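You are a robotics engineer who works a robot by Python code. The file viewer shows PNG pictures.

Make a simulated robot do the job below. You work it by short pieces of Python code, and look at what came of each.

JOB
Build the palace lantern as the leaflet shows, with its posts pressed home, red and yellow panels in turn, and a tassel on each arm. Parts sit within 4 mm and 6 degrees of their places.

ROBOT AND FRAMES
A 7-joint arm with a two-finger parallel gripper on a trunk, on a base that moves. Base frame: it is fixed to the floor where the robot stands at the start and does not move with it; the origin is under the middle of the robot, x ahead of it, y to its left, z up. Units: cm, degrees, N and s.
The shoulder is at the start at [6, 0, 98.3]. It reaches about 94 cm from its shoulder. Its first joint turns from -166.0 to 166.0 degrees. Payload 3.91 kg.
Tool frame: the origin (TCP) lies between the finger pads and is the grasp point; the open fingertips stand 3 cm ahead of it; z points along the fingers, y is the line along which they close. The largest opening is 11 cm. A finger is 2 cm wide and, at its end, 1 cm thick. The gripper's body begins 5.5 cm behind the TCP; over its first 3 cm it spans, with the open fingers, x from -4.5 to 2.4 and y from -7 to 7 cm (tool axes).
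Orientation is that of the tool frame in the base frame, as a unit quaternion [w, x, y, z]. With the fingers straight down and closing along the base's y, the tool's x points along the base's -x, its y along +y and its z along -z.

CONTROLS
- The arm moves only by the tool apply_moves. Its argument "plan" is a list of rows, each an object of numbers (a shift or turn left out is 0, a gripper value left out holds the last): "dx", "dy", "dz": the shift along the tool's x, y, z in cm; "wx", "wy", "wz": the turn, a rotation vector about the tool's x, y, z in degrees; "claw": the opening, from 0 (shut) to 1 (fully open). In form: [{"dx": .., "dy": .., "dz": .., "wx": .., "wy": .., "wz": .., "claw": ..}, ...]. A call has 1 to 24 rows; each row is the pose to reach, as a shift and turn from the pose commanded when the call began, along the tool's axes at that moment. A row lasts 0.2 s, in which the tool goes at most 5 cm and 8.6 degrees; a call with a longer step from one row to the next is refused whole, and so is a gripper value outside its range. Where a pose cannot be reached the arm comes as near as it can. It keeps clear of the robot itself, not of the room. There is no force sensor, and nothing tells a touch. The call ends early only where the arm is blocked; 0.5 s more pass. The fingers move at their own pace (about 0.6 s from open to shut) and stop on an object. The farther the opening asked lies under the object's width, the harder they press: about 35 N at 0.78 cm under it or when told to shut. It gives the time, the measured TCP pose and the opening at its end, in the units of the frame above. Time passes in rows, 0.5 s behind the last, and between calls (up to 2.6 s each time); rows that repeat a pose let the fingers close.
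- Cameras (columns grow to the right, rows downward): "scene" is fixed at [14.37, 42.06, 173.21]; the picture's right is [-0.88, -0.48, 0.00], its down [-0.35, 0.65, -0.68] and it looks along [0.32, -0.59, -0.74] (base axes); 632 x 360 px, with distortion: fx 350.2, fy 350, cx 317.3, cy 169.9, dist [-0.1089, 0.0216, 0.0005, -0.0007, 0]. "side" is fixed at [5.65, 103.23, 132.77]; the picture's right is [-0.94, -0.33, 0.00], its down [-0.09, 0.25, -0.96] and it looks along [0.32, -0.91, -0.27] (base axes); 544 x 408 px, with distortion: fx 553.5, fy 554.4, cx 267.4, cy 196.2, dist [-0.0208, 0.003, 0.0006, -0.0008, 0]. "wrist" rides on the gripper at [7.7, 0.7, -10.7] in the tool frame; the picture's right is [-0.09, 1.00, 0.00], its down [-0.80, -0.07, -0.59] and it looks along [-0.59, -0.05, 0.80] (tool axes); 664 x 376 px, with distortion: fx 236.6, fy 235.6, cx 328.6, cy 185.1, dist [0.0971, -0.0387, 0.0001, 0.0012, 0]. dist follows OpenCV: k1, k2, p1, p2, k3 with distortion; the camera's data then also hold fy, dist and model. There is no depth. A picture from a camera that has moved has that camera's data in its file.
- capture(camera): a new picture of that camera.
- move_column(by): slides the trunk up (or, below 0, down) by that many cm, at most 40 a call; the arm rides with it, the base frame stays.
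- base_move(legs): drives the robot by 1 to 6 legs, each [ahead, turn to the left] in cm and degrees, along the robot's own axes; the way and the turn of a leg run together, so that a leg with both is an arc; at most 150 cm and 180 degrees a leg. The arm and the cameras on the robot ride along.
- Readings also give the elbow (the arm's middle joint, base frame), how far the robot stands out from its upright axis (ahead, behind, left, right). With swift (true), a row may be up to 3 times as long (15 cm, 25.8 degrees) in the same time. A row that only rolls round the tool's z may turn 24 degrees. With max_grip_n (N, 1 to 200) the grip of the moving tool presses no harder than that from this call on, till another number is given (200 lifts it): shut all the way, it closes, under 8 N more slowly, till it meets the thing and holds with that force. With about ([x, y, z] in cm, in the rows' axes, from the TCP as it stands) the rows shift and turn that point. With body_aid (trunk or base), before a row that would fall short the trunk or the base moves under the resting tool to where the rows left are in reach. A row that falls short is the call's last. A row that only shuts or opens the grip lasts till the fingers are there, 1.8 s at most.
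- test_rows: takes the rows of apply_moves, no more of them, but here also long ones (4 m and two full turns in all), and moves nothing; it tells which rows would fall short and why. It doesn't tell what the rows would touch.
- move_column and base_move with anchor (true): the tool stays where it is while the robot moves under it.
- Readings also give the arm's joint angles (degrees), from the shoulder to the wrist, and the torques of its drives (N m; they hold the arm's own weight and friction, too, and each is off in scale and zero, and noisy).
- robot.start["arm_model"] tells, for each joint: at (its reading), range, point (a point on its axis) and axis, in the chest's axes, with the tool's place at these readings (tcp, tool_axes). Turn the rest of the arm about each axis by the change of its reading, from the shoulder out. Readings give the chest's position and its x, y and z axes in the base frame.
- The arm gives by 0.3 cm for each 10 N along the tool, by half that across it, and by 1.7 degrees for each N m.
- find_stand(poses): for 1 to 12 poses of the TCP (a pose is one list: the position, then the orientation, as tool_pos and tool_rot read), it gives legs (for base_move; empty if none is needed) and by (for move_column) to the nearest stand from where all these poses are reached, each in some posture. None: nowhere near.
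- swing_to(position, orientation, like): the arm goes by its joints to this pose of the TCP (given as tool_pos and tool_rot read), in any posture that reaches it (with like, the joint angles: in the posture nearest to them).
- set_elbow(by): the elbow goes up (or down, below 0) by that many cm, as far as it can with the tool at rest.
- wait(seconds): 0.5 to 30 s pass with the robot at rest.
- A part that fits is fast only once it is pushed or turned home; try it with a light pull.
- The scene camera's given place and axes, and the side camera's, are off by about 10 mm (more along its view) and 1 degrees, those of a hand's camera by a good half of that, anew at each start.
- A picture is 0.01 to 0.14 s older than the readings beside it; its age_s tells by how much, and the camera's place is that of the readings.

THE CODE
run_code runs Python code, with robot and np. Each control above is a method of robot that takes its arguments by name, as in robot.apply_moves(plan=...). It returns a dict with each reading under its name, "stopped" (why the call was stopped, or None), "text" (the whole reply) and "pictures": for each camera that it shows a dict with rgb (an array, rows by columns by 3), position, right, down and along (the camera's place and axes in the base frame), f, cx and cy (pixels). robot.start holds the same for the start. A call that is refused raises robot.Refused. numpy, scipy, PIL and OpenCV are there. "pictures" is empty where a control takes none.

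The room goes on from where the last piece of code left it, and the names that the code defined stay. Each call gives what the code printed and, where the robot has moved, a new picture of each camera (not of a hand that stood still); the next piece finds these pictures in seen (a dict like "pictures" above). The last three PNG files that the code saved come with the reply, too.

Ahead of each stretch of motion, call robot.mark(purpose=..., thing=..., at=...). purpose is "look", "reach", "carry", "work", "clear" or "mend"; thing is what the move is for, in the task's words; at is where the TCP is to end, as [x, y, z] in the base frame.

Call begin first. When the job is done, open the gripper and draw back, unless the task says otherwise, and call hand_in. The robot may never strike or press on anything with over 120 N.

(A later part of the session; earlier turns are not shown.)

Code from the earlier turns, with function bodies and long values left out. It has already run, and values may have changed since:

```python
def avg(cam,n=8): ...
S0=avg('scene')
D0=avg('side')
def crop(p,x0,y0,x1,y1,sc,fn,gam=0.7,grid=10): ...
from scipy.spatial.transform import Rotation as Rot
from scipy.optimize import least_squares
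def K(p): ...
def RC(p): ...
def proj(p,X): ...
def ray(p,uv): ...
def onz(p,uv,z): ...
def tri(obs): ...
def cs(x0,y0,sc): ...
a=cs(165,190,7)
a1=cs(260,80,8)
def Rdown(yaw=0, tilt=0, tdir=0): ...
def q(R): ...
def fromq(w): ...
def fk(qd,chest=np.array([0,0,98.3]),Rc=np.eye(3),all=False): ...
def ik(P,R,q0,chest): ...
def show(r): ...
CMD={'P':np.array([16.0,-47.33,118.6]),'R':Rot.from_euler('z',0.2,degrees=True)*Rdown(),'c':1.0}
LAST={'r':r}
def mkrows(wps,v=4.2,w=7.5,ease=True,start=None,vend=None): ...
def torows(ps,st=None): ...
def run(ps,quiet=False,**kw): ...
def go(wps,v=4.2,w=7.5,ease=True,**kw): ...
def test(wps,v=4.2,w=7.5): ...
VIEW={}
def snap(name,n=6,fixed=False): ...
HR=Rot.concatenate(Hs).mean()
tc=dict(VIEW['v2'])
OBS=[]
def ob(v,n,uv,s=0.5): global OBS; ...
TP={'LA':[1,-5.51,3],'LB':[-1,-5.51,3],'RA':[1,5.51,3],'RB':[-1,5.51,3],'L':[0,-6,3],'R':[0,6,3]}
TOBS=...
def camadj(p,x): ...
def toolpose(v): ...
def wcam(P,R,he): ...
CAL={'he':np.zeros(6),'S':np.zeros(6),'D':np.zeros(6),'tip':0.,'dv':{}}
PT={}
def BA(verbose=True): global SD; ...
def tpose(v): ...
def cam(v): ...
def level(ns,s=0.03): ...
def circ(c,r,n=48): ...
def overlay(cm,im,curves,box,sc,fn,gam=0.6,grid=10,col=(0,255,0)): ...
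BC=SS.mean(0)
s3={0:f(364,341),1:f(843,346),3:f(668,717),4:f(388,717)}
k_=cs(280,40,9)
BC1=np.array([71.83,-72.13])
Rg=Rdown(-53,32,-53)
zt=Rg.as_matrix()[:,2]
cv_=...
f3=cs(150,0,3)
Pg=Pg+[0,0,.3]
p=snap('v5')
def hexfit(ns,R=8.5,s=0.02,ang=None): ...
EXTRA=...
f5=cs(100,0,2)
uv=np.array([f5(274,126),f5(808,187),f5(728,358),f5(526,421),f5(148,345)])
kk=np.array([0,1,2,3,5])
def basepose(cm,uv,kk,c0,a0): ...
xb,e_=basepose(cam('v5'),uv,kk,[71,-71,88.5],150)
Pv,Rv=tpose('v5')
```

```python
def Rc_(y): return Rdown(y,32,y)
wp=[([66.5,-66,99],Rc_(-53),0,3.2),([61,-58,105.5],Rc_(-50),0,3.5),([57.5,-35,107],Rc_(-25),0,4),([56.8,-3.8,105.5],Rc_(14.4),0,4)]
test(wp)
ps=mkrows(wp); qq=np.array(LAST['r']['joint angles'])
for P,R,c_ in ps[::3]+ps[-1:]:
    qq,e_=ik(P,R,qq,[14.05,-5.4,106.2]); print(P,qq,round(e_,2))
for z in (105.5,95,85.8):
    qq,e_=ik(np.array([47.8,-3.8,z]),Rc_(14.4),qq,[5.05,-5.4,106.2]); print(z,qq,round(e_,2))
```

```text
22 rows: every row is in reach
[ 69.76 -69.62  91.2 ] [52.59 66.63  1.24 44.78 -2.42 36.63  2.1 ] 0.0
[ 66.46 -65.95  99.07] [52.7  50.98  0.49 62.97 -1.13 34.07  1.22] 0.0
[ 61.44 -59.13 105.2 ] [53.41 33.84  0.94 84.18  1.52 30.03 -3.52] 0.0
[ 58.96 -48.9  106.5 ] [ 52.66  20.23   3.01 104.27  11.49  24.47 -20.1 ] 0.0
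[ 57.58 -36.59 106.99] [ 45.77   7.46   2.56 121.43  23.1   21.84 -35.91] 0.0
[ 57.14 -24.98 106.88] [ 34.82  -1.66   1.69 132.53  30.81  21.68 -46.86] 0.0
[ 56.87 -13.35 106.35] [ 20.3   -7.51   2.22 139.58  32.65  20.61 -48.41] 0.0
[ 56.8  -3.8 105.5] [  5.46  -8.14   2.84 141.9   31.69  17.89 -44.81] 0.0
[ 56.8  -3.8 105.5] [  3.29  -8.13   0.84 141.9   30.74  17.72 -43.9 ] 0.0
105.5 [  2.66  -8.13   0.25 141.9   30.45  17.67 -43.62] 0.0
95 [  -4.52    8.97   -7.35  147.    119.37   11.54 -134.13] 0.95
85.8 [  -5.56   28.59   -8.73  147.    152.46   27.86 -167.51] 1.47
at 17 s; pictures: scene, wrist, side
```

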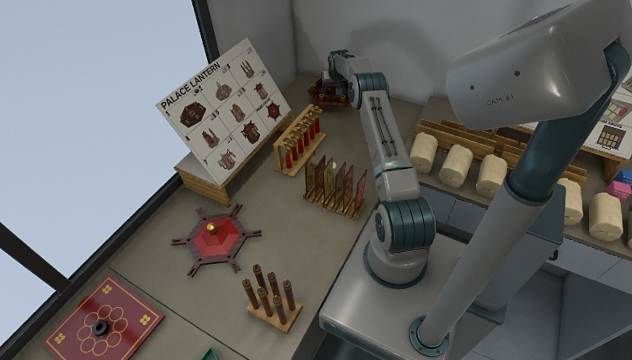

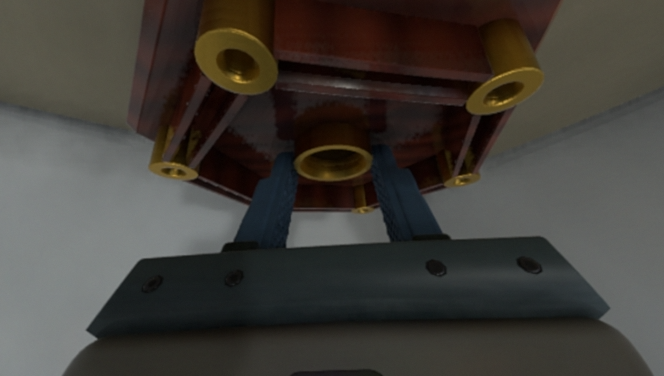

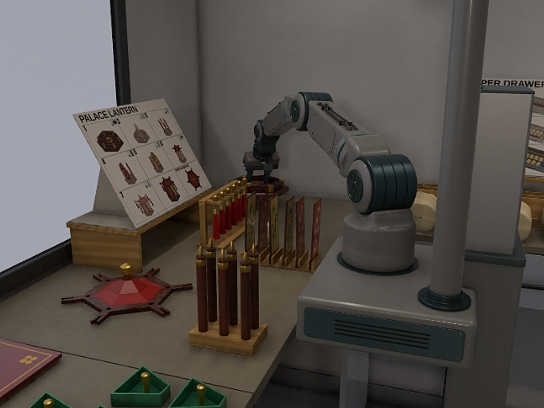

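```python
cS=cam('S'); cD=cam('D')
print('roof arm 215',onz(cS,[a(640,293),a(672,288),a(674,312)],80.95),'arm155',onz(cS,[a(493,579),a(528,560)],80.95))
print('panel rack',onz(cS,[a1(765,1122),a1(345,948),a1(838,1000)],80.1))
print('base outer',np.linalg.norm(onz(cam('v2'),[cs(255,40,7)(358,54),cs(255,40,7)(1128,86),cs(255,40,7)(60,650)],80.1)[:,:2]-BC[:2],axis=1),np.linalg.norm(onz(cam('v2'),[cs(255,40,7)(60,650),cs(255,40,7)(1260,690)],81.3)[:,:2]-BC[:2],axis=1))
print(PT['bc0'],PT['bc1'])
for ch in ([3.5,-5.4,106.2],[3.5,-5.4,100],[2,-5.4,106.2]):
    qq=np.array([0,0,0,130,0,20,0.]); print(ch)
    for z in (105.5,95,85.8):
        qq,e_=ik(np.array([50,-6.3,z]),Rc_(-2),qq,ch); print(' ',z,qq,round(e_,2))
    for nm,P,y in (('t5',[66.3,-47.9,96.5],-30),('neartassel',[35,-10,104],0),('nearpost',[43,-8,98],0)):
        qq,e_=ik(np.array(P),Rdown(y),np.array([0,30,0,90,0,60,0.]),ch); print(' ',nm,qq,round(e_,2))
```

```text
roof arm 215 [[61.73  0.14 80.95]
 [60.61 -0.75 80.95]
 [59.83  0.24 80.95]] arm155 [[59.17 14.31 80.95]
 [58.4  12.93 80.95]]
panel rack [[ 36.66 -18.44  80.1 ]
 [ 55.81 -18.36  80.1 ]
 [ 36.49 -25.28  80.1 ]]
base outer [10.83 10.99 11.58] [11.19 11.55]
[ 56.97 -61.01  80.67] [ 66.7  -55.69  80.78]
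[3.5, -5.4, 106.2]
  105.5 [  1.01  -3.04   0.02 136.81  -2.16  14.26   2.94] 0.0
  95 [ -0.43  11.99  -1.51 143.32   1.79  -7.29  -0.82] 0.0
  85.8 [  0.82  29.27  -0.18 144.14   1.07 -25.4   -0.06] 0.0
  t5 [36.48 64.03 -1.06 36.16  0.97 79.83 -7.11] 0.0
  neartassel [  8.4  -10.52  -1.63 140.84  -0.4   49.69  -9.75] 0.0
  nearpost [  4.05   7.51  -0.4  133.67   0.08  38.84  -4.51] 0.0
[3.5, -5.4, 100]
  105.5 [  1.02  -8.79   0.03 130.65  -1.2   26.16   1.93] 0.0
  95 [  0.58   2.33  -0.42 140.12  -5.26   5.58   6.09] 0.0
  85.8 [ -0.59  17.35  -1.71 144.12   0.29 -13.44   0.79] 0.0
  t5 [36.64 64.71 -0.76 24.66  0.68 90.63 -6.95] 0.01
  neartassel [  8.02 -15.89  -1.79 133.89  -0.56  62.01  -9.49] 0.0
  nearpost [  3.9    0.74  -0.52 128.99   0.    50.28  -4.44] 0.0
[2, -5.4, 106.2]
  105.5 [  0.87  -0.89  -0.07 134.47  -2.24  14.45   3.06] 0.0
  95 [ -0.73  13.53  -1.81 140.77   1.38  -6.28  -0.33] 0.0
  85.8 [  0.64  29.98  -0.33 141.57   1.06 -23.53   0.02] 0.0
  t5 [35.93 69.69 -0.73 24.62  0.68 85.69 -6.24] 0.01
  neartassel [  8.07  -8.2   -1.46 138.71  -0.28  49.5   -9.34] 0.0
  nearpost [  3.91   9.36  -0.35 131.12   0.09  39.53  -4.33] 0.0
at 17 s; pictures: none, as the robot has not moved
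```

```python
wp=[([66.5,-66,99],Rc_(-53),0,3.2),([62,-58,105.5],Rc_(-50),0,3.5),([60.5,-35,106.5],Rc_(-30),0,4),([60.25,-5.9,103],Rc_(-0.8),0,4)]
robot.mark(purpose='carry',thing='lantern base',at=[48.25,-5.9,85.8])
go(wp); p=snap('v6',n=2)
print(np.abs(p['rgb'][20:130,190:280].astype(float)-VIEW['v5']['rgb'][20:130,190:280]).mean())
ch0=np.array(LAST['r']['chest position']); 
r=robot.base_move(legs=[[-12,0]]); show(r); LAST['r']=r; print(r['chest axes'])
```

```text
t 22.7 rows 21 cmd [ 60.25  -5.9  103.  ] err [0.   0.08 0.1 ] rot err [0.08 0.31 0.11] open 4.61 q [45.1, -1.0, 43.8, 139.5, 4.7, 9.5, -4.5] chest z 106.31 stopped None
15.922659932659933
{'stopped': None, 'time_s': 24.4, 'tool_pos': [48.54, -5.9, 102.98], 'tool_rot': [0.273, 0.006, 0.962, -0.001], 'opening': 4.61, 'joint angles': [45.0, -1.0, 43.8, 139.5, 4.7, 9.5, -4.5], 'elbow': [11.72, -5.02, 144.08], 'robot x, y, heading': [2.38, -5.77, 0.1], 'chest position': [2.54, -5.45, 106.3]}
[[1.0, 0.0045, -0.001], [-0.0045, 1.0, -0.0001], [0.001, 0.0001, 1.0]]
at 24 s; pictures: scene, wrist, side
```

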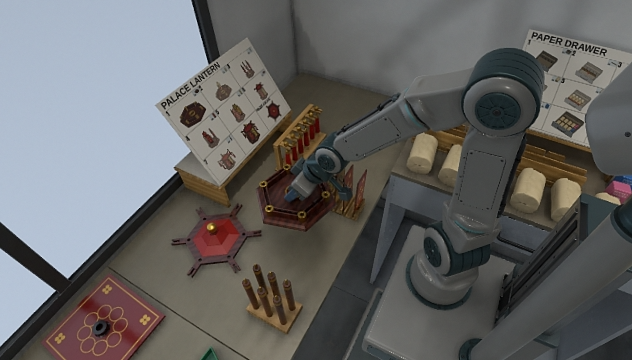

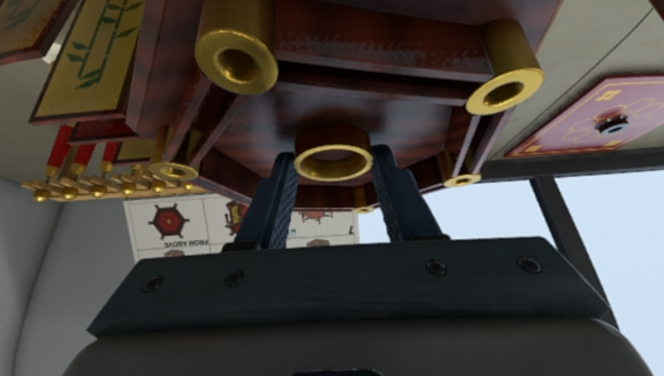

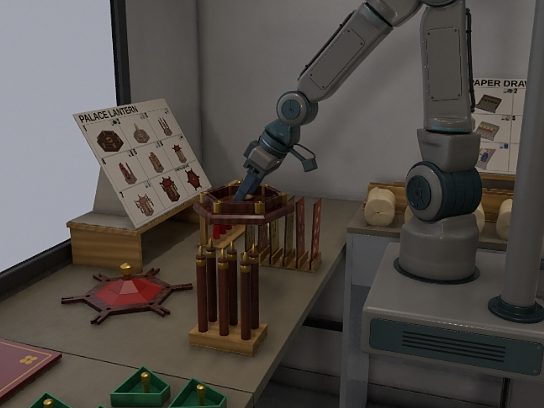

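```python
CMD['P']=np.array(r['tool_pos']); CMD['R']=Rot.from_euler('z',0.1,degrees=True)*Rot.from_rotvec(np.radians([.1,.15,0]))*CMD['R']
p=snap('v7',fixed=True); Pv,Rv=tpose('v7'); print(Pv,p['tp'],np.degrees((Rv*CMD['R'].inv()).as_rotvec())); CMD['P']=Pv.copy()
xb,e_=basepose(cam('v7'),uv,kk,[50,-6,101.7],195); print(xb,e_)
t=np.radians(xb[5]+60*np.arange(7))
def hexa(c,R,z,a0): t=np.radians(a0+60*np.arange(7)); return np.c_[c[0]+R*np.cos(t),c[1]+R*np.sin(t),np.full(7,z)]
overlay(cam('S'),VIEW['v7_s'],[hexa(xb,8.5,xb[2],xb[5]),(hexa(xb,11.3,80.1,xb[5]),(255,255,0))],(220,140,380,300),6,'a.png')
test([([48.3,-5.8,88],Rc_(-.6),0,3.5),([48.3,-5.8,85.75],Rc_(-.6),0,1)])
```

```text
[ 48.53  -5.91 102.94] [ 48.54  -5.9  102.98] [-0.04  0.18  0.01]
[ 49.8   -5.91 101.62   0.25   0.5  194.62] 1.5925630777093005
8 rows: every row is in reach
at 24 s; pictures: scene, wrist, side, a.png
```

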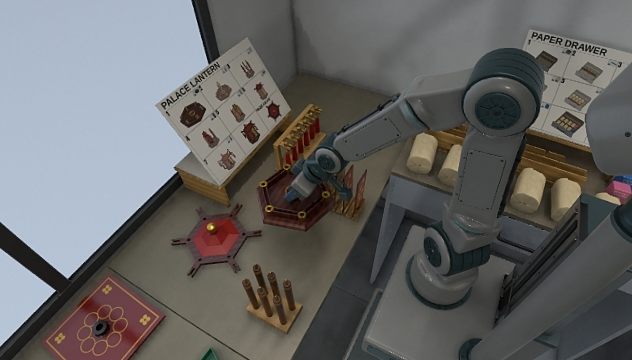

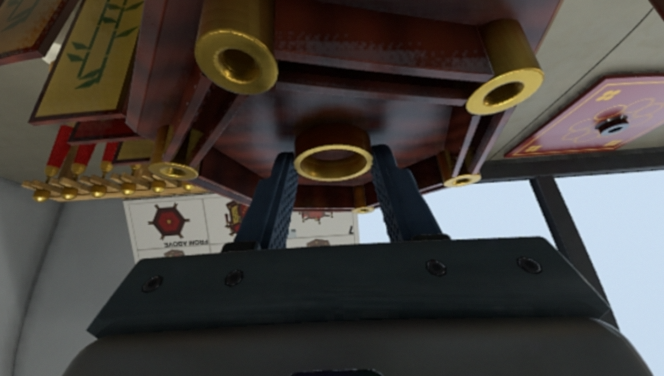

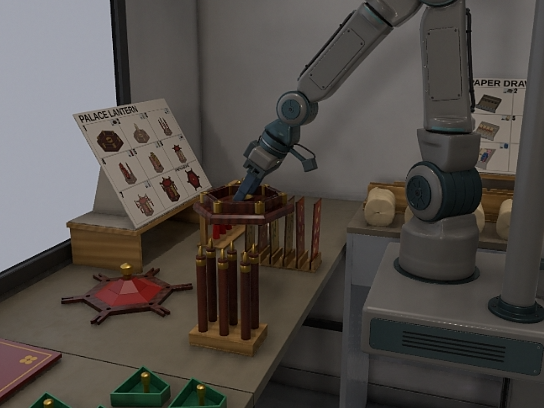

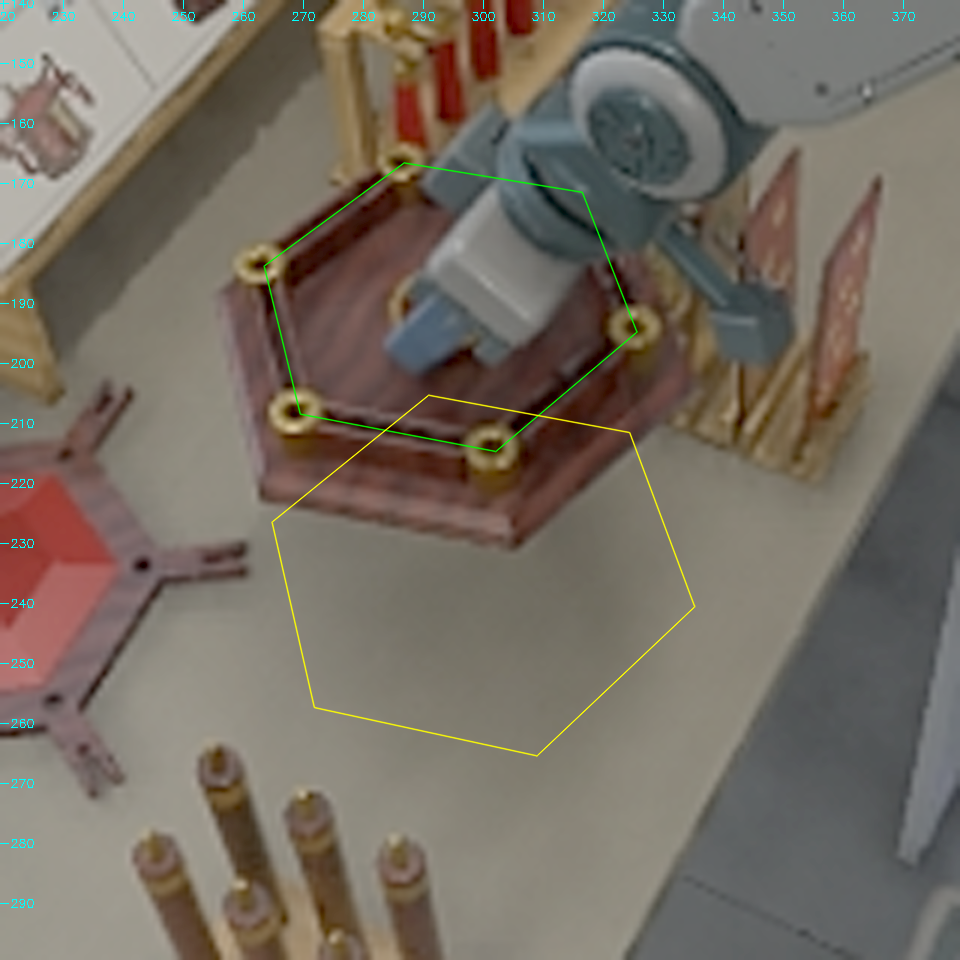

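```python
Rp=Rdown(-.6,32,-.6)
robot.mark(purpose='carry',thing='lantern base',at=[48.4,-5.8,85.8])
go([([48.4,-5.8,87.6],Rp,0,3.2),([48.4,-5.8,85.75],Rp,0,.8)]); p=snap('v8',fixed=True); print(tpose('v8')[0],LAST['r']['joint torques'])
crop(VIEW['v8_d'],150,190,340,360,6,'a.png',gam=0.6)
```

```text
t 27.5 rows 9 cmd [48.4  -5.8  85.75] err [-0.01 -0.05  0.15] rot err [-0.03 -0.05 -0.12] open 4.62 q [-29.1, 33.9, -32.3, 145.4, -26.7, -30.8, 34.8] chest z 106.53 stopped None
[48.41 -5.83 85.84] [0.89, -20.21, -3.2, -4.43, 0.33, -1.58, 0.03]
at 28 s; pictures: scene, wrist, side, a.png
```

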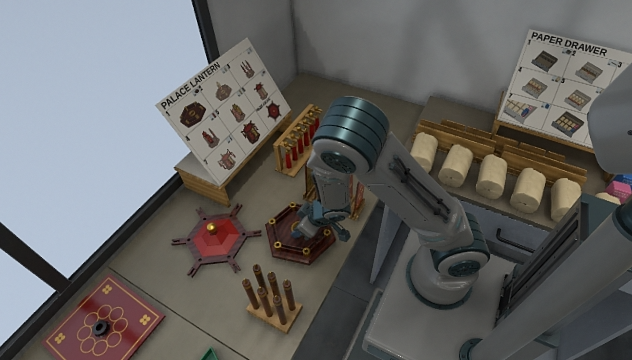

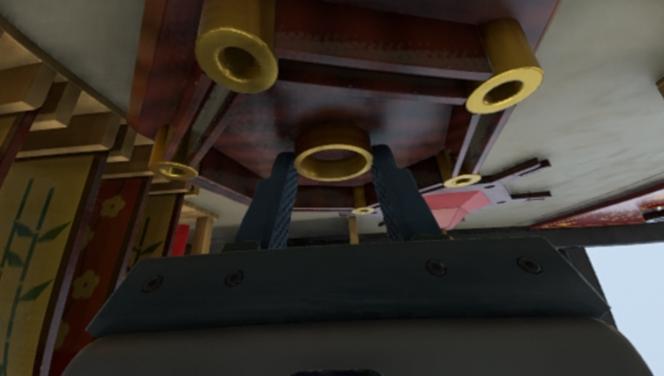

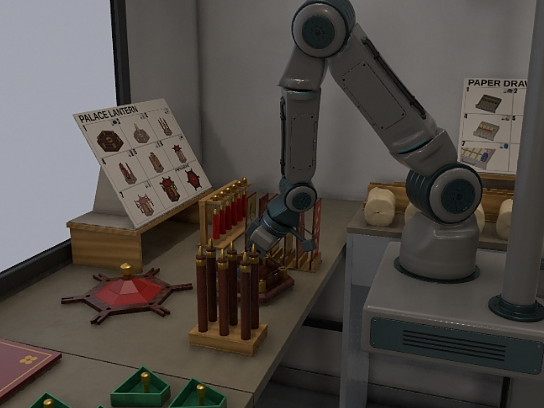

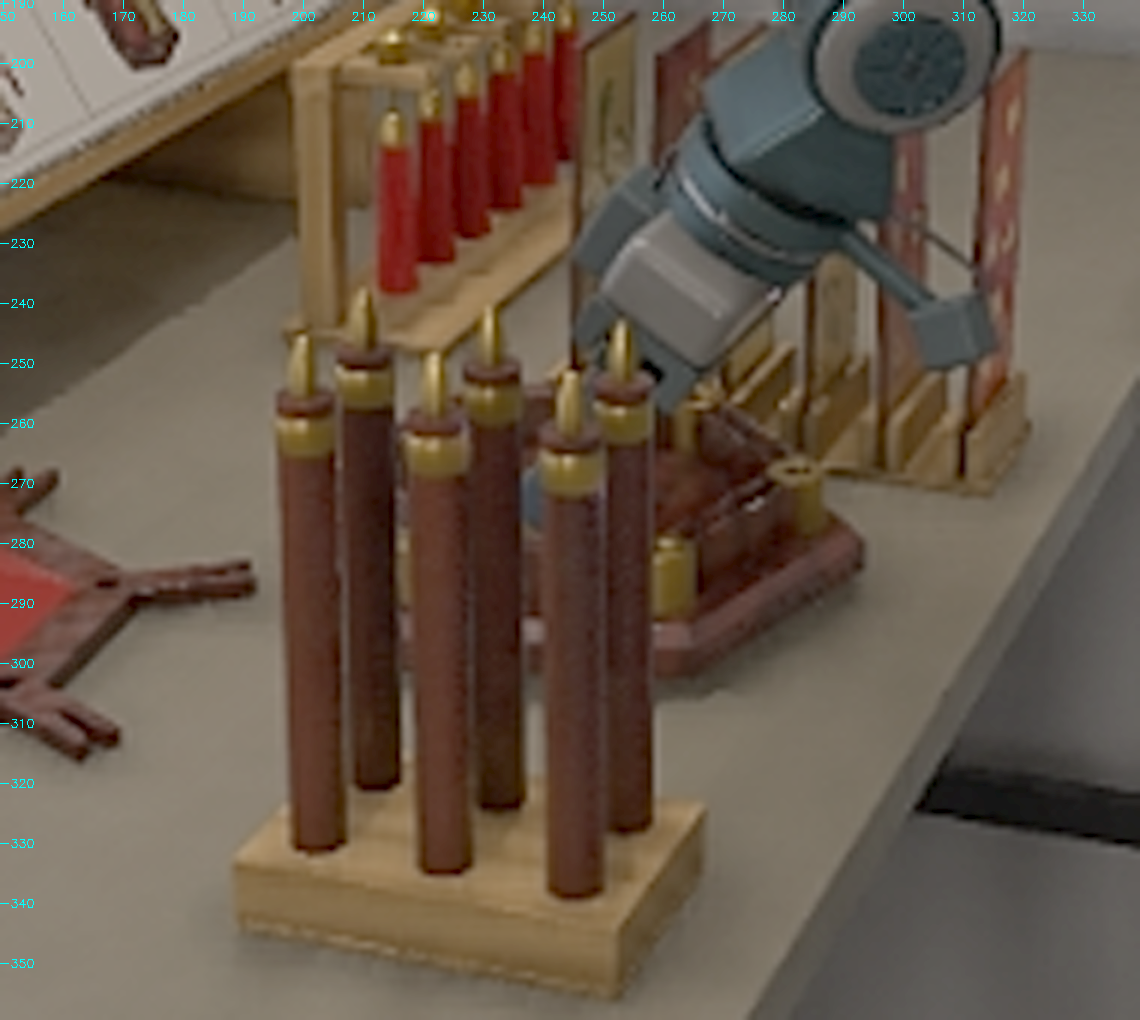

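```python
robot.mark(purpose='clear',thing='lantern base',at=[48,-6,92])
P=CMD['P'].copy()
ps=[(P,Rp,6.4/11)]*2
st=dict(P=P,R=Rp,c=6.4/11)
ps+=mkrows([(P+[-.3,0,4.5],Rdown(-.6,29,-.6),6.4,2.5),([49,-6.5,98],Rdown(-8,10,-3),6.4)],start=st)
print(robot.test_rows(plan=torows(ps))['text'])
run(ps); p=snap('v9',fixed=True)
robot.mark(purpose='reach',thing='candle',at=[51.3,-30.8,88.5])
wp=[([49.8,-12,104],Rdown(-45,0,90),6.4),([51,-21,104],Rdown(-88,4,90),6.4)]
test(wp); go(wp); p=snap('v10',fixed=True)
crop(VIEW['v9'],130,0,530,250,3,'a.png',grid=20); crop(p,100,0,620,260,2.5.__int__(),'b.png',grid=20)
```

```text
every row is in reach
t 31.0 rows 8 cmd [49.  -6.5 98. ] err [-0.24 -0.09  0.16] rot err [-0.1  -0.21  0.28] open 6.42 q [41.1, 15.6, 43.9, 128.4, -22.0, 31.7, 26.8] chest z 106.33 stopped None
12 rows: every row is in reach
t 34.1 rows 12 cmd [ 51. -21. 104.] err [-0.18 -0.21  0.16] rot err [0.05 0.07 0.03] open 6.42 q [43.1, 18.6, 25.2, 107.8, -4.9, 56.7, 71.9] chest z 106.33 stopped None
at 34 s; pictures: scene, wrist, side, a.png, b.png
```

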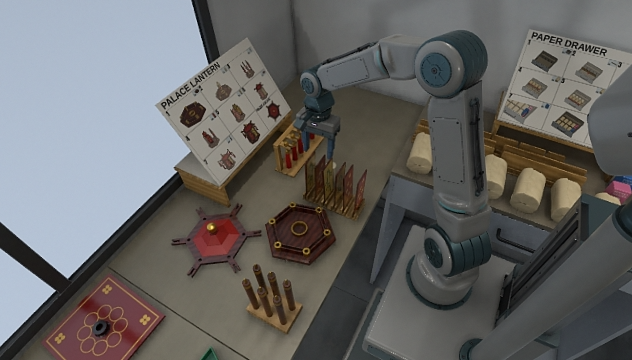

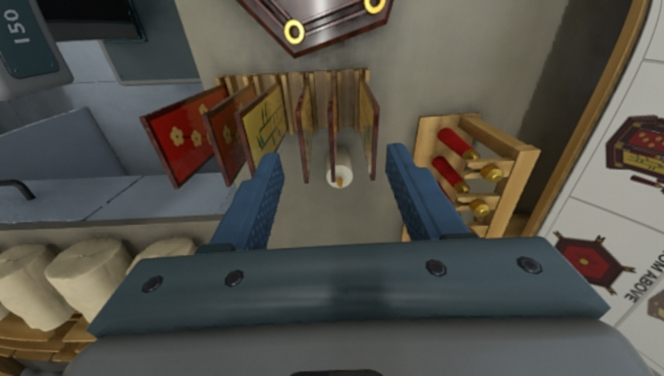

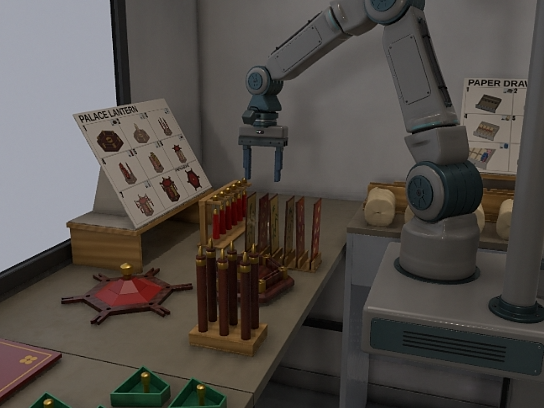

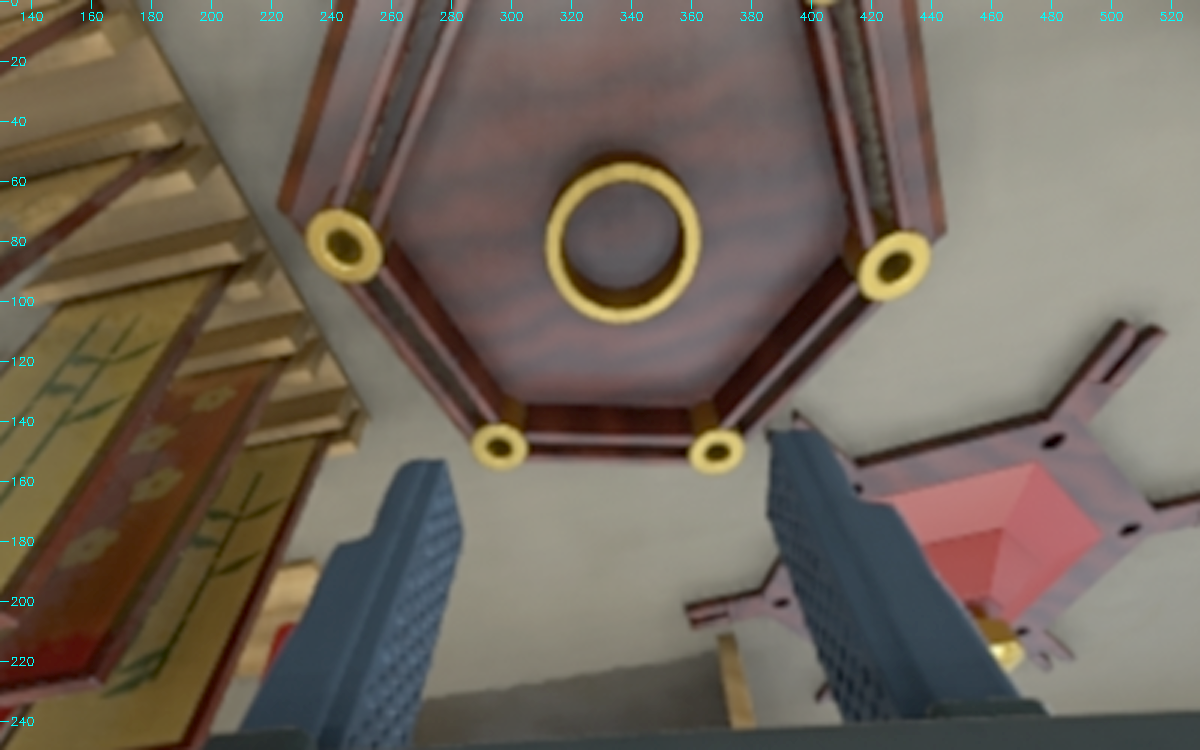

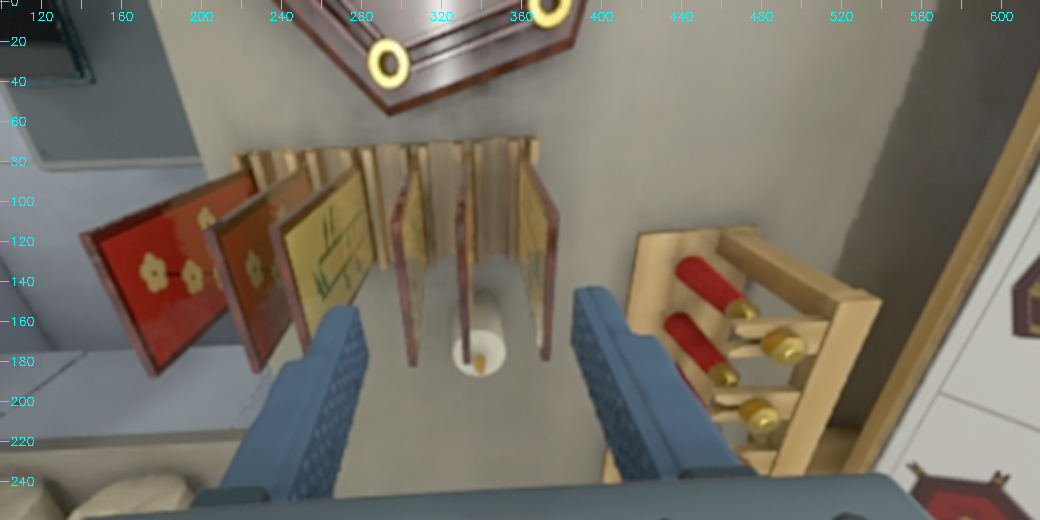

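```python
from scipy.ndimage import map_coordinates, gaussian_filter
from scipy.optimize import minimize
def samp(F,uv): return map_coordinates(F,[uv[:,1],uv[:,0]],order=1,mode='nearest')
def yel(im):
    im=im.astype(float); return (im[...,0]+im[...,1])/2-im[...,2]+0.5*(im[...,1]-0.5*im[...,0])
def ringfit(cm,im,X,edges=((1.08,-1),(0.5,1)),F=None,span=0.6,d=0.1,arc=None):
    F=yel(im) if F is None else F
    t=np.linspace(0,2*np.pi,60,endpoint=False) if arc is None else np.radians(np.linspace(arc[0],arc[1],40))
    U=np.c_[np.cos(t),np.sin(t),0*t]; X=np.array(X,float)
    def sc(o):
        c=X+[o[0],o[1],0]; s=0
        for r_,sg in edges:
            g_=sg*(samp(F,proj(cm,c+U*(r_+d)))-samp(F,proj(cm,c+U*(r_-d)))); s+=np.mean(np.sign(g_)*np.sqrt(np.abs(g_)+4)-2*np.sign(g_))
        return -s
    G=np.arange(-span,span+.01,.1); best=min(((sc((i,j)),i,j) for i in G for j in G))
    m=minimize(sc,best[1:],method='Nelder-Mead',options=dict(xatol=.003,fatol=1e-4,initial_simplex=np.array(best[1:])+[[0,0],[.05,0],[0,.05]]))
    c=X+[m.x[0],m.x[1],0]; return c,proj(cm,c)[0],-m.fun
xb,e_=basepose(cam('v8'),uv,kk,[50,-6,84.5],195); print(xb)
# sockets b0..b5 clockwise from 194.6 deg
BS={i:np.array([xb[0]+8.5*np.cos(np.radians(xb[5]-60*i)),xb[1]+8.5*np.sin(np.radians(xb[5]-60*i)),84.49]) for i in range(6)}
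def addsock(v,ids,sg=0.3,key=None):
    im=VIEW[v]['rgb']; cm=cam(key or v)
    for i in ids:
        X=PT.get('b%d'%i,BS[i]); c,u,s_=ringfit(cm,im,X,d=0.1 if key is None else 0.2); print(v,i,c,c-X,u,round(s_,1)); ob(key or v,'b%d'%i,u,sg)
addsock('v9',[2,3,4,5]); addsock('v10',[5]); addsock('v10_s',range(6),.3,'S')
f9=cs(130,0,3); f10=cs(100,0,2)
for n,u in dict(hole3=f9(1053,441),hole4=f9(1130,529),hole1=f9(781,603),hole5=f9(1022,631)).items(): ob('v9',n,u,.6)
for n,u in dict(cand=f10(479,351),t0=f10(783,346),t1=f10(758,415),trk=f10(639,234)).items(): ob('v10',n,u,.7)
EXTRA+= [hexfit(['b%d'%i for i in range(6)]),level(['s0','b0'],.02)]
crop(VIEW['v10'],130,55,400,200,5,'a.png',grid=10)
crop(VIEW['v1'],560,0,664,110,8,'b.png',grid=10)
BA()
for n in ['b%d'%i for i in range(6)]+['cand','t0','t1','hole1','hole3']: print(n,PT[n],SD[n])
```

```text
[ 49.68  -5.84  84.52   0.17   0.15 194.54]
v9 2 [51.99  2.54 84.49] [0.05 0.18 0.  ] [427.57  88.59] 13.3
v9 3 [57.95 -3.55 84.49] [0.04 0.15 0.  ] [368.58 150.27] 10.7
v9 4 [ 55.63 -11.73  84.49] [-0.01  0.16  0.  ] [296.06 148.7 ] 10.0
v9 5 [ 47.37 -13.82  84.49] [-0.04  0.21  0.  ] [244.47  81.9 ] 11.4
v10 5 [ 47.24 -14.16  84.49] [-0.17 -0.13  0.  ] [293.77  31.57] 13.6
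v10_s 0 [41.31 -7.86 84.49] [-0.14  0.11  0.  ] [326.55 231.79] 7.9
v10_s 1 [43.61  0.4  84.49] [-0.11  0.18  0.  ] [305.84 250.64] 9.3
v10_s 2 [51.91  2.47 84.49] [-0.04  0.12  0.  ] [277.24 244.35] 9.5
v10_s 3 [57.85 -3.59 84.49] [-0.05  0.12  0.  ] [271.56 220.86] 6.5
v10_s 4 [ 55.59 -11.83  84.49] [-0.05  0.07  0.  ] [292.01 204.28] 5.6
v10_s 5 [ 47.3  -13.89  84.49] [-0.11  0.14  0.  ] [318.37 209.41] 6.8
Traceback (most recent call last):
  File "code27", line 33, in <module>
    BA()
    ~~^^
  File "code13", line 68, in BA
    s=least_squares(fun,x0,loss='soft_l1',f_scale=1.5,x_scale='jac',max_nfev=40)
  File "code13", line 66, in fun
    for fx in EXTRA: res.append(np.ravel(fx(D_)))
                                         ~~^^^^
  File "code20", line 5, in fx
    X=np.array([D_[n] for n in ns]); k=np.array([int(n[-1]) for n in ns]) if ang is None else np.array(ang)
                ~~^^^
KeyError: 'b0'
at 34 s; pictures: a.png, b.png
```

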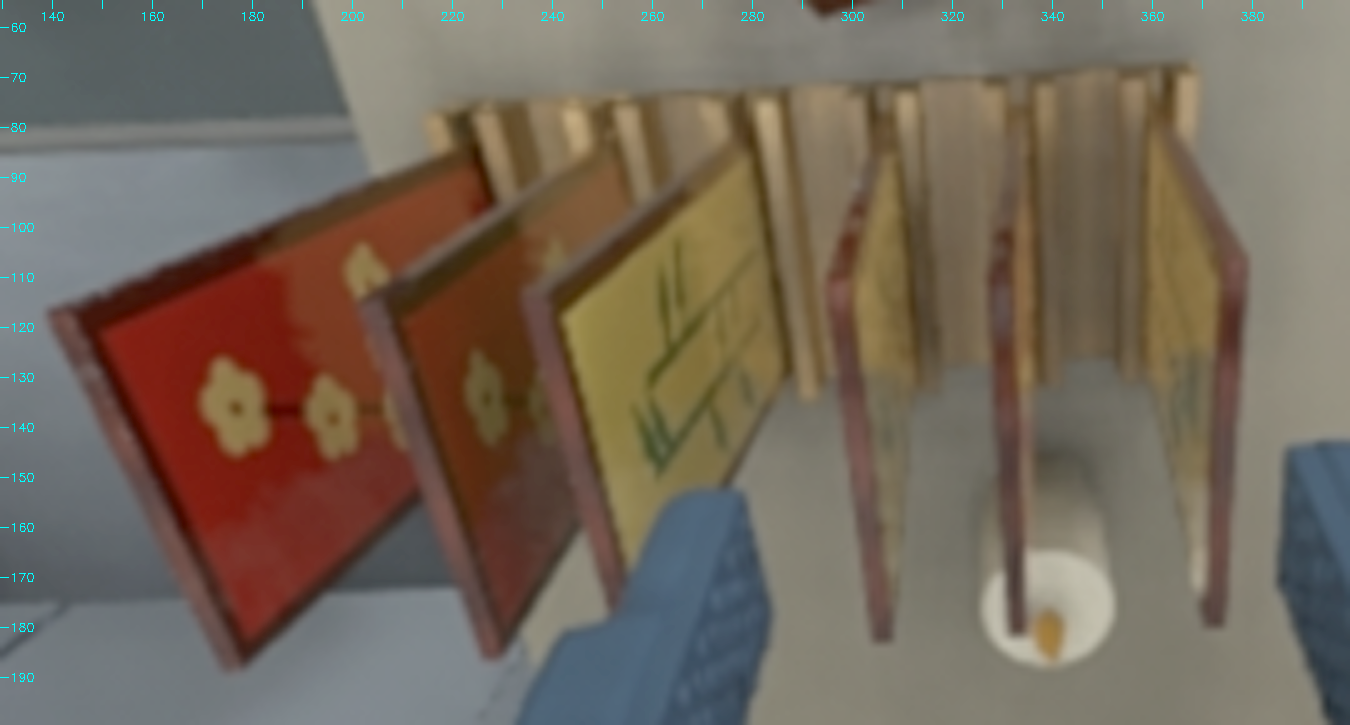

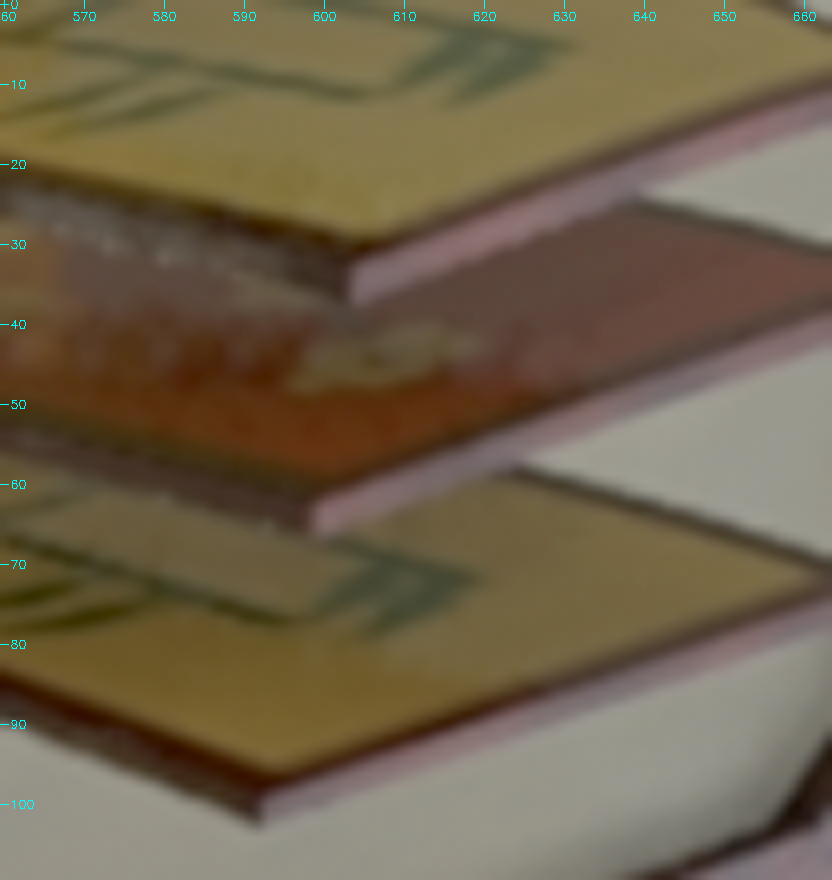

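```python
import time
from scipy.optimize._numdiff import approx_derivative, group_columns
SOLO=set()
def BA(verbose=True):
    t0=time.time()
    cnt={}
    for o in OBS: cnt[o[1]]=cnt.get(o[1],0)+1
    names=sorted(n for n in cnt if cnt[n]>1 or n in SOLO)
    vs=sorted({o[0] for o in OBS if o[0] not in ('S','D')}|{o[1] for o in TOBS if o[1]})
    tp={v:toolpose(v) for v in vs}
    for n in names:
        if n not in PT: PT[n]=tri([(cam(o[0]),o[2]) for o in OBS if o[1]==n])[0]
    x0=np.r_[CAL['he'],CAL['S'],CAL['D'],CAL['tip'],np.concatenate([CAL['dv'].get(v,np.zeros(6)) for v in vs]),np.concatenate([PT[n] for n in names])]
    ni={n:i for i,n in enumerate(names)}; ob_=[o for o in OBS if o[1] in ni]
    grp={v:[o for o in ob_ if o[0]==v] for v in ['S','D']+vs}
    grp={v:(np.array([ni[o[1]] for o in g_]),np.array([o[2] for o in g_]),np.array([o[3] for o in g_]),g_) for v,g_ in grp.items() if g_}
    nv=len(vs); P0_=np.array([tp[v][0] for v in vs]); R0_=Rot.concatenate([tp[v][1] for v in vs]); HRm=HR.as_matrix()
    def fun(x,rep=False):
        he=x[:6]; cams={'S':camadj(S0,x[6:12]),'D':camadj(D0,x[12:18]),'W':camadj(tc,he)}; tip=x[18]
        dv=x[19:19+6*nv].reshape(-1,6); X=x[19+6*nv:].reshape(-1,3)
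        Pv=P0_+dv[:,:3]; Rv=(Rot.from_rotvec(np.radians(dv[:,3:]))*R0_).as_matrix(); Wm=RC(cams['W']).T; po={}
        for i,v in enumerate(vs):
            M=Rv[i]@Wm; po[v]=(Pv[i],Rv[i]); cams[v]=dict(f=tc['f'],fy=tc['fy'],cx=tc['cx'],cy=tc['cy'],dist=tc['dist'],position=Pv[i]+Rv[i]@cams['W']['position'],right=M[:,0],down=M[:,1],along=M[:,2])
        res=[he/[.4,.4,.7,.5,.5,.5],x[6:12]/[1,1,1.5,1,1,1],x[12:18]/[1,1,1.5,1,1,1],[tip/0.25],(dv/[.06,.06,.06,.1,.1,.1]).ravel()]
        for v,(idx,uv,sg,g_) in grp.items():
            e_=proj(cams[v],X[idx])-uv; res.append((e_/sg[:,None]).ravel())
            if rep:
                for o,ee in zip(g_,e_):
                    if np.linalg.norm(ee)>2*o[3]: print('  big',v,o[1],ee)
        for c_,v,n,uv,sg in TOBS:
            T=np.array(TP[n],float)+[0,0,tip*(TP[n][2]==3)]; ee=proj(cams[c_],T if v is None else po[v][0]+po[v][1]@T)[0]-uv; res.append(ee/sg)
            if rep and np.linalg.norm(ee)>1.5*sg: print('  big tool',c_,v,n,ee)
        D_={n:X[i] for n,i in ni.items()}
        for fx in EXTRA: res.append(np.ravel(fx(D_)))
        return np.concatenate(res)
    x=x0.copy()
    for it in range(4):
        r0=fun(x)
        if it in (0,2): J=np.array([(fun(x+1e-4*e_)-r0)/1e-4 for e_ in np.eye(len(x))]).T
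        w=(1+(r0/1.5)**2)**-0.25; Jw=J*w[:,None]; H=Jw.T@Jw+1e-6*np.eye(len(x))
        x=x-np.linalg.solve(H,Jw.T@(r0*w))
    CAL.update(he=x[:6],S=x[6:12],D=x[12:18],tip=x[18])
    for i,v in enumerate(vs): CAL['dv'][v]=x[19+6*i:25+6*i]
    for n,X in zip(names,x[19+6*nv:].reshape(-1,3)): PT[n]=X
    sd=np.sqrt(np.diag(np.linalg.inv(H))); global SD
    SD={n:sd[19+6*nv+3*i:22+6*nv+3*i] for i,n in enumerate(names)}
    if verbose:
        r0=fun(x,True); print('rms',np.sqrt(np.mean(r0**2)).round(2),'he',x[:6],'+-',sd[:6],'tip',x[18].round(2),'S',x[6:12],'D',x[12:18],'t',round(time.time()-t0,1))
for i in range(6): SOLO.add('b%d'%i); PT.setdefault('b%d'%i,BS[i])
a5=cs(130,55,5); b8=cs(560,0,8)
for n,u in dict(p5near=a5(62,311),p5far=a5(235,667),p4near=a5(373,298),p4far=a5(494,658),p3near=a5(536,288),p2near=a5(839,272),p2far=a5(882,641),p1near=a5(1001,268),p1far=a5(1017,634),p0near=a5(1234,257),p0far=a5(1214,627),cand=a5(1048,607)).items(): ob('v10',n,u,.5 if n[-3:]=='far' or n=='cand' else .8)
for n,u in dict(p2far=b8(351,286),p1far=b8(313,519),p0far=b8(262,810)).items(): ob('v1',n,u,.5)
OBS=[(o[0],o[1],o[2],1.5) if (o[0] in('S','D') and o[1][-3:] in('far','ear')) else o for o in OBS]
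EXTRA+=[level(['p%d%s'%(i,s_) for i in range(6) for s_ in('far','near')],.03)]
BA()
for n in ['b%d'%i for i in range(6)]+['cand','t0','t1','hole1','hole3']+['p%d%s'%(i,s_) for i in range(6) for s_ in('far','near')]: print(n,PT[n],SD[n])
for v in CAL['dv']: print(v,CAL['dv'][v])
```

```text
big tool W None LB [1.11 0.6 ]
  big tool W None RB [-0.83  0.74]
rms 0.35 he [-0.28 -0.3   0.61  0.19  0.13  0.05] +- [0.05 0.11 0.14 0.11 0.14 0.1 ] tip -0.17 S [-0.45 -0.06  1.4  -0.06 -0.96  0.99] D [-0.21 -0.38  1.29  0.13  0.05 -0.16] t 1.4
b0 [41.31 -7.88 84.54] [0.07 0.07 0.17]
b1 [43.6   0.33 84.54] [0.08 0.08 0.17]
b2 [51.86  2.44 84.54] [0.08 0.08 0.17]
b3 [57.82 -3.65 84.54] [0.08 0.07 0.17]
b4 [ 55.52 -11.86  84.54] [0.07 0.06 0.17]
b5 [ 47.27 -13.97  84.54] [0.06 0.06 0.17]
cand [ 51.46 -30.27  86.93] [0.07 0.07 0.21]
t0 [ 66.07 -26.67  93.86] [0.1  0.09 0.19]
t1 [ 66.05 -30.87  93.89] [0.13 0.16 0.21]
hole1 [72.34 -0.92 81.1 ] [0.13 0.1  0.2 ]
hole3 [63.81 11.08 81.1 ] [0.13 0.11 0.2 ]
p0far [ 54.14 -24.91  97.12] [0.06 0.06 0.18]
p0near [ 54.11 -18.72  97.11] [0.08 0.08 0.19]
p1far [ 50.75 -24.92  97.1 ] [0.06 0.06 0.18]
p1near [ 50.77 -18.68  97.11] [0.08 0.08 0.19]
p2far [ 48.4  -24.94  97.11] [0.06 0.06 0.18]
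p2near [ 48.41 -18.62  97.11] [0.08 0.08 0.19]
p3far [ 43.99 -25.02  97.11] [0.33 0.56 0.19]
p3near [ 44.02 -18.67  97.11] [0.08 0.08 0.19]
p4far [ 41.62 -24.94  97.11] [0.08 0.08 0.19]
p4near [ 41.66 -18.73  97.11] [0.09 0.08 0.19]
p5far [ 37.24 -24.9   97.11] [0.09 0.09 0.19]
p5near [ 37.25 -18.78  97.11] [0.1  0.08 0.19]
v1 [-0.02  0.    0.   -0.    0.02  0.01]
v2 [ 0.01  0.02 -0.01 -0.   -0.02  0.02]
v3 [-0.01  0.04  0.01 -0.02 -0.03 -0.  ]
v4 [-0.   -0.04 -0.03 -0.04 -0.01  0.01]
v10 [ 0.05  0.06  0.04  0.07 -0.04 -0.01]
v9 [-0.03 -0.09 -0.   -0.06  0.03 -0.02]
at 34 s; pictures: none, as the robot has not moved
```

```python
def resync(n=1):
    # move my book-keeping of the commanded pose onto the measured one (free air only)
    pass
Rk=Rdown(-90,12,90); zt=Rk.as_matrix()[:,2]
Pk=np.array([51.46,-30.27,86.0])-zt*1.85
off=np.array([.15,.15,-.1])
go([([51.5,-30,101.5],Rdown(-90,10,90),5.4,3.5),(Pk+off+[0,-.3,4.5],Rk,5.2,3)]); p=snap('v11',fixed=True); print(tpose('v11')[0]-CMD['P'])
cc=PT['cand']
overlay(cam('v11'),p,[circ(cc,1.75),(circ([cc[0],cc[1],80.1],1.75),(255,255,0))],(200,0,460,250),4,'a.png',grid=20);
```

```text
t 36.1 rows 7 cmd [ 51.61 -30.8   92.21] err [-0.12 -0.06  0.06] rot err [-0.23  0.25 -0.06] open 5.22 q [50.4, 37.4, 21.3, 100.4, -3.7, 50.7, 60.3] chest z 106.28 stopped None
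[-0.08 -0.09  0.04]
at 36 s; pictures: scene, wrist, side, a.png
```

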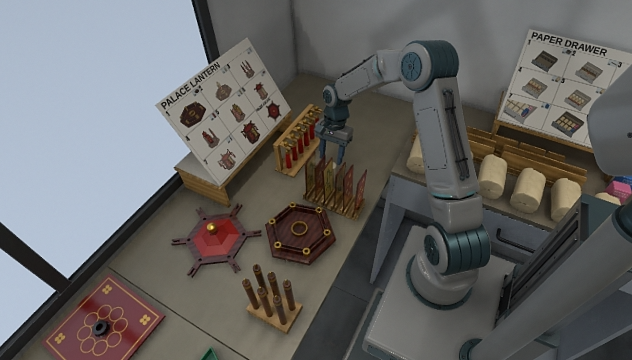

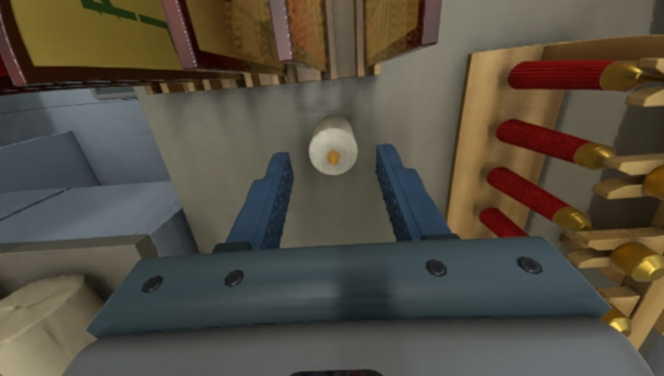

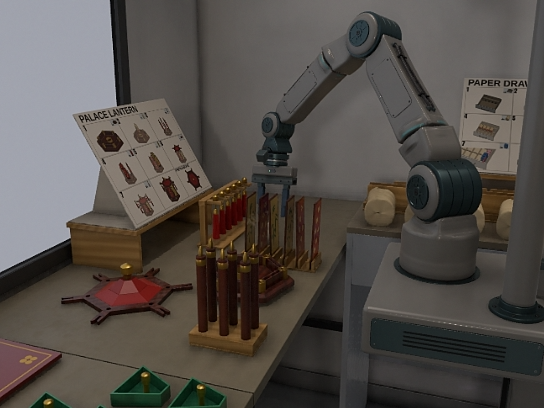

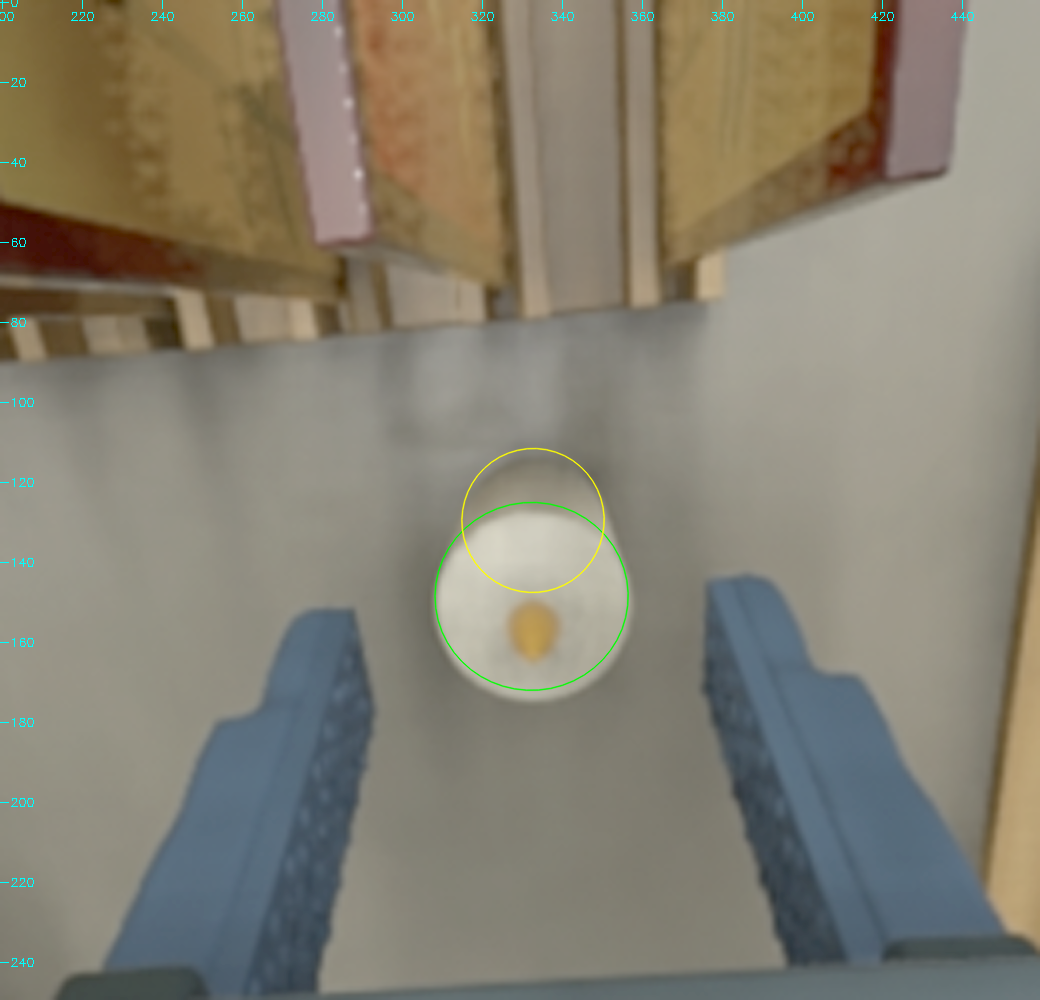

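```python
f11=cs(200,0,4)
ob('v11','cand',f11(533,605),.5); ob('v11','p1far',f11(346,241),1); ob('v11','p0far',f11(916,174),1)
BA(); print(PT['cand'],PT['p0far'],PT['p1far'])
cc=PT['cand']; off=np.array([.1,.1,-.05])
Pk=np.array([cc[0],cc[1],86.0])-zt*1.85+off
ps=mkrows([(Pk,Rk,5.0)],v=2.2); ps+=[(Pk,Rk,3.9/11),(Pk,Rk,0),(Pk,Rk,0)]
run(ps); p=snap('v12',n=3); Pgk,Rgk=tpose('v12')
LC=np.mean([PT['b%d'%i] for i in range(6)],0); print('LC',LC,'grip',Pgk)
crop(p,200,0,460,250,3,'a.png',grid=20);
```

```text
big tool W None LB [1.23 0.63]
  big tool W None RB [-0.76  0.77]
rms 0.35 he [-0.28 -0.38  0.7   0.15  0.12  0.06] +- [0.05 0.1  0.12 0.11 0.13 0.1 ] tip -0.06 S [-0.44  0.03  1.5  -0.05 -0.97  1.01] D [-0.22 -0.26  1.35  0.13  0.05 -0.14] t 1.4
[ 51.48 -30.3   86.8 ] [ 54.15 -24.95  96.98] [ 50.78 -24.96  96.97]
t 38.3 rows 7 cmd [ 51.58 -30.59  87.76] err [-0.22 -0.09  0.18] rot err [-0.23  0.25 -0.06] open 3.45 q [50.3, 41.8, 21.1, 101.7, -5.8, 45.4, 61.2] chest z 106.3 stopped None
LC [49.58 -5.79 84.43] grip [ 51.35 -30.63  87.92]
at 38 s; pictures: scene, wrist, side, a.png
```

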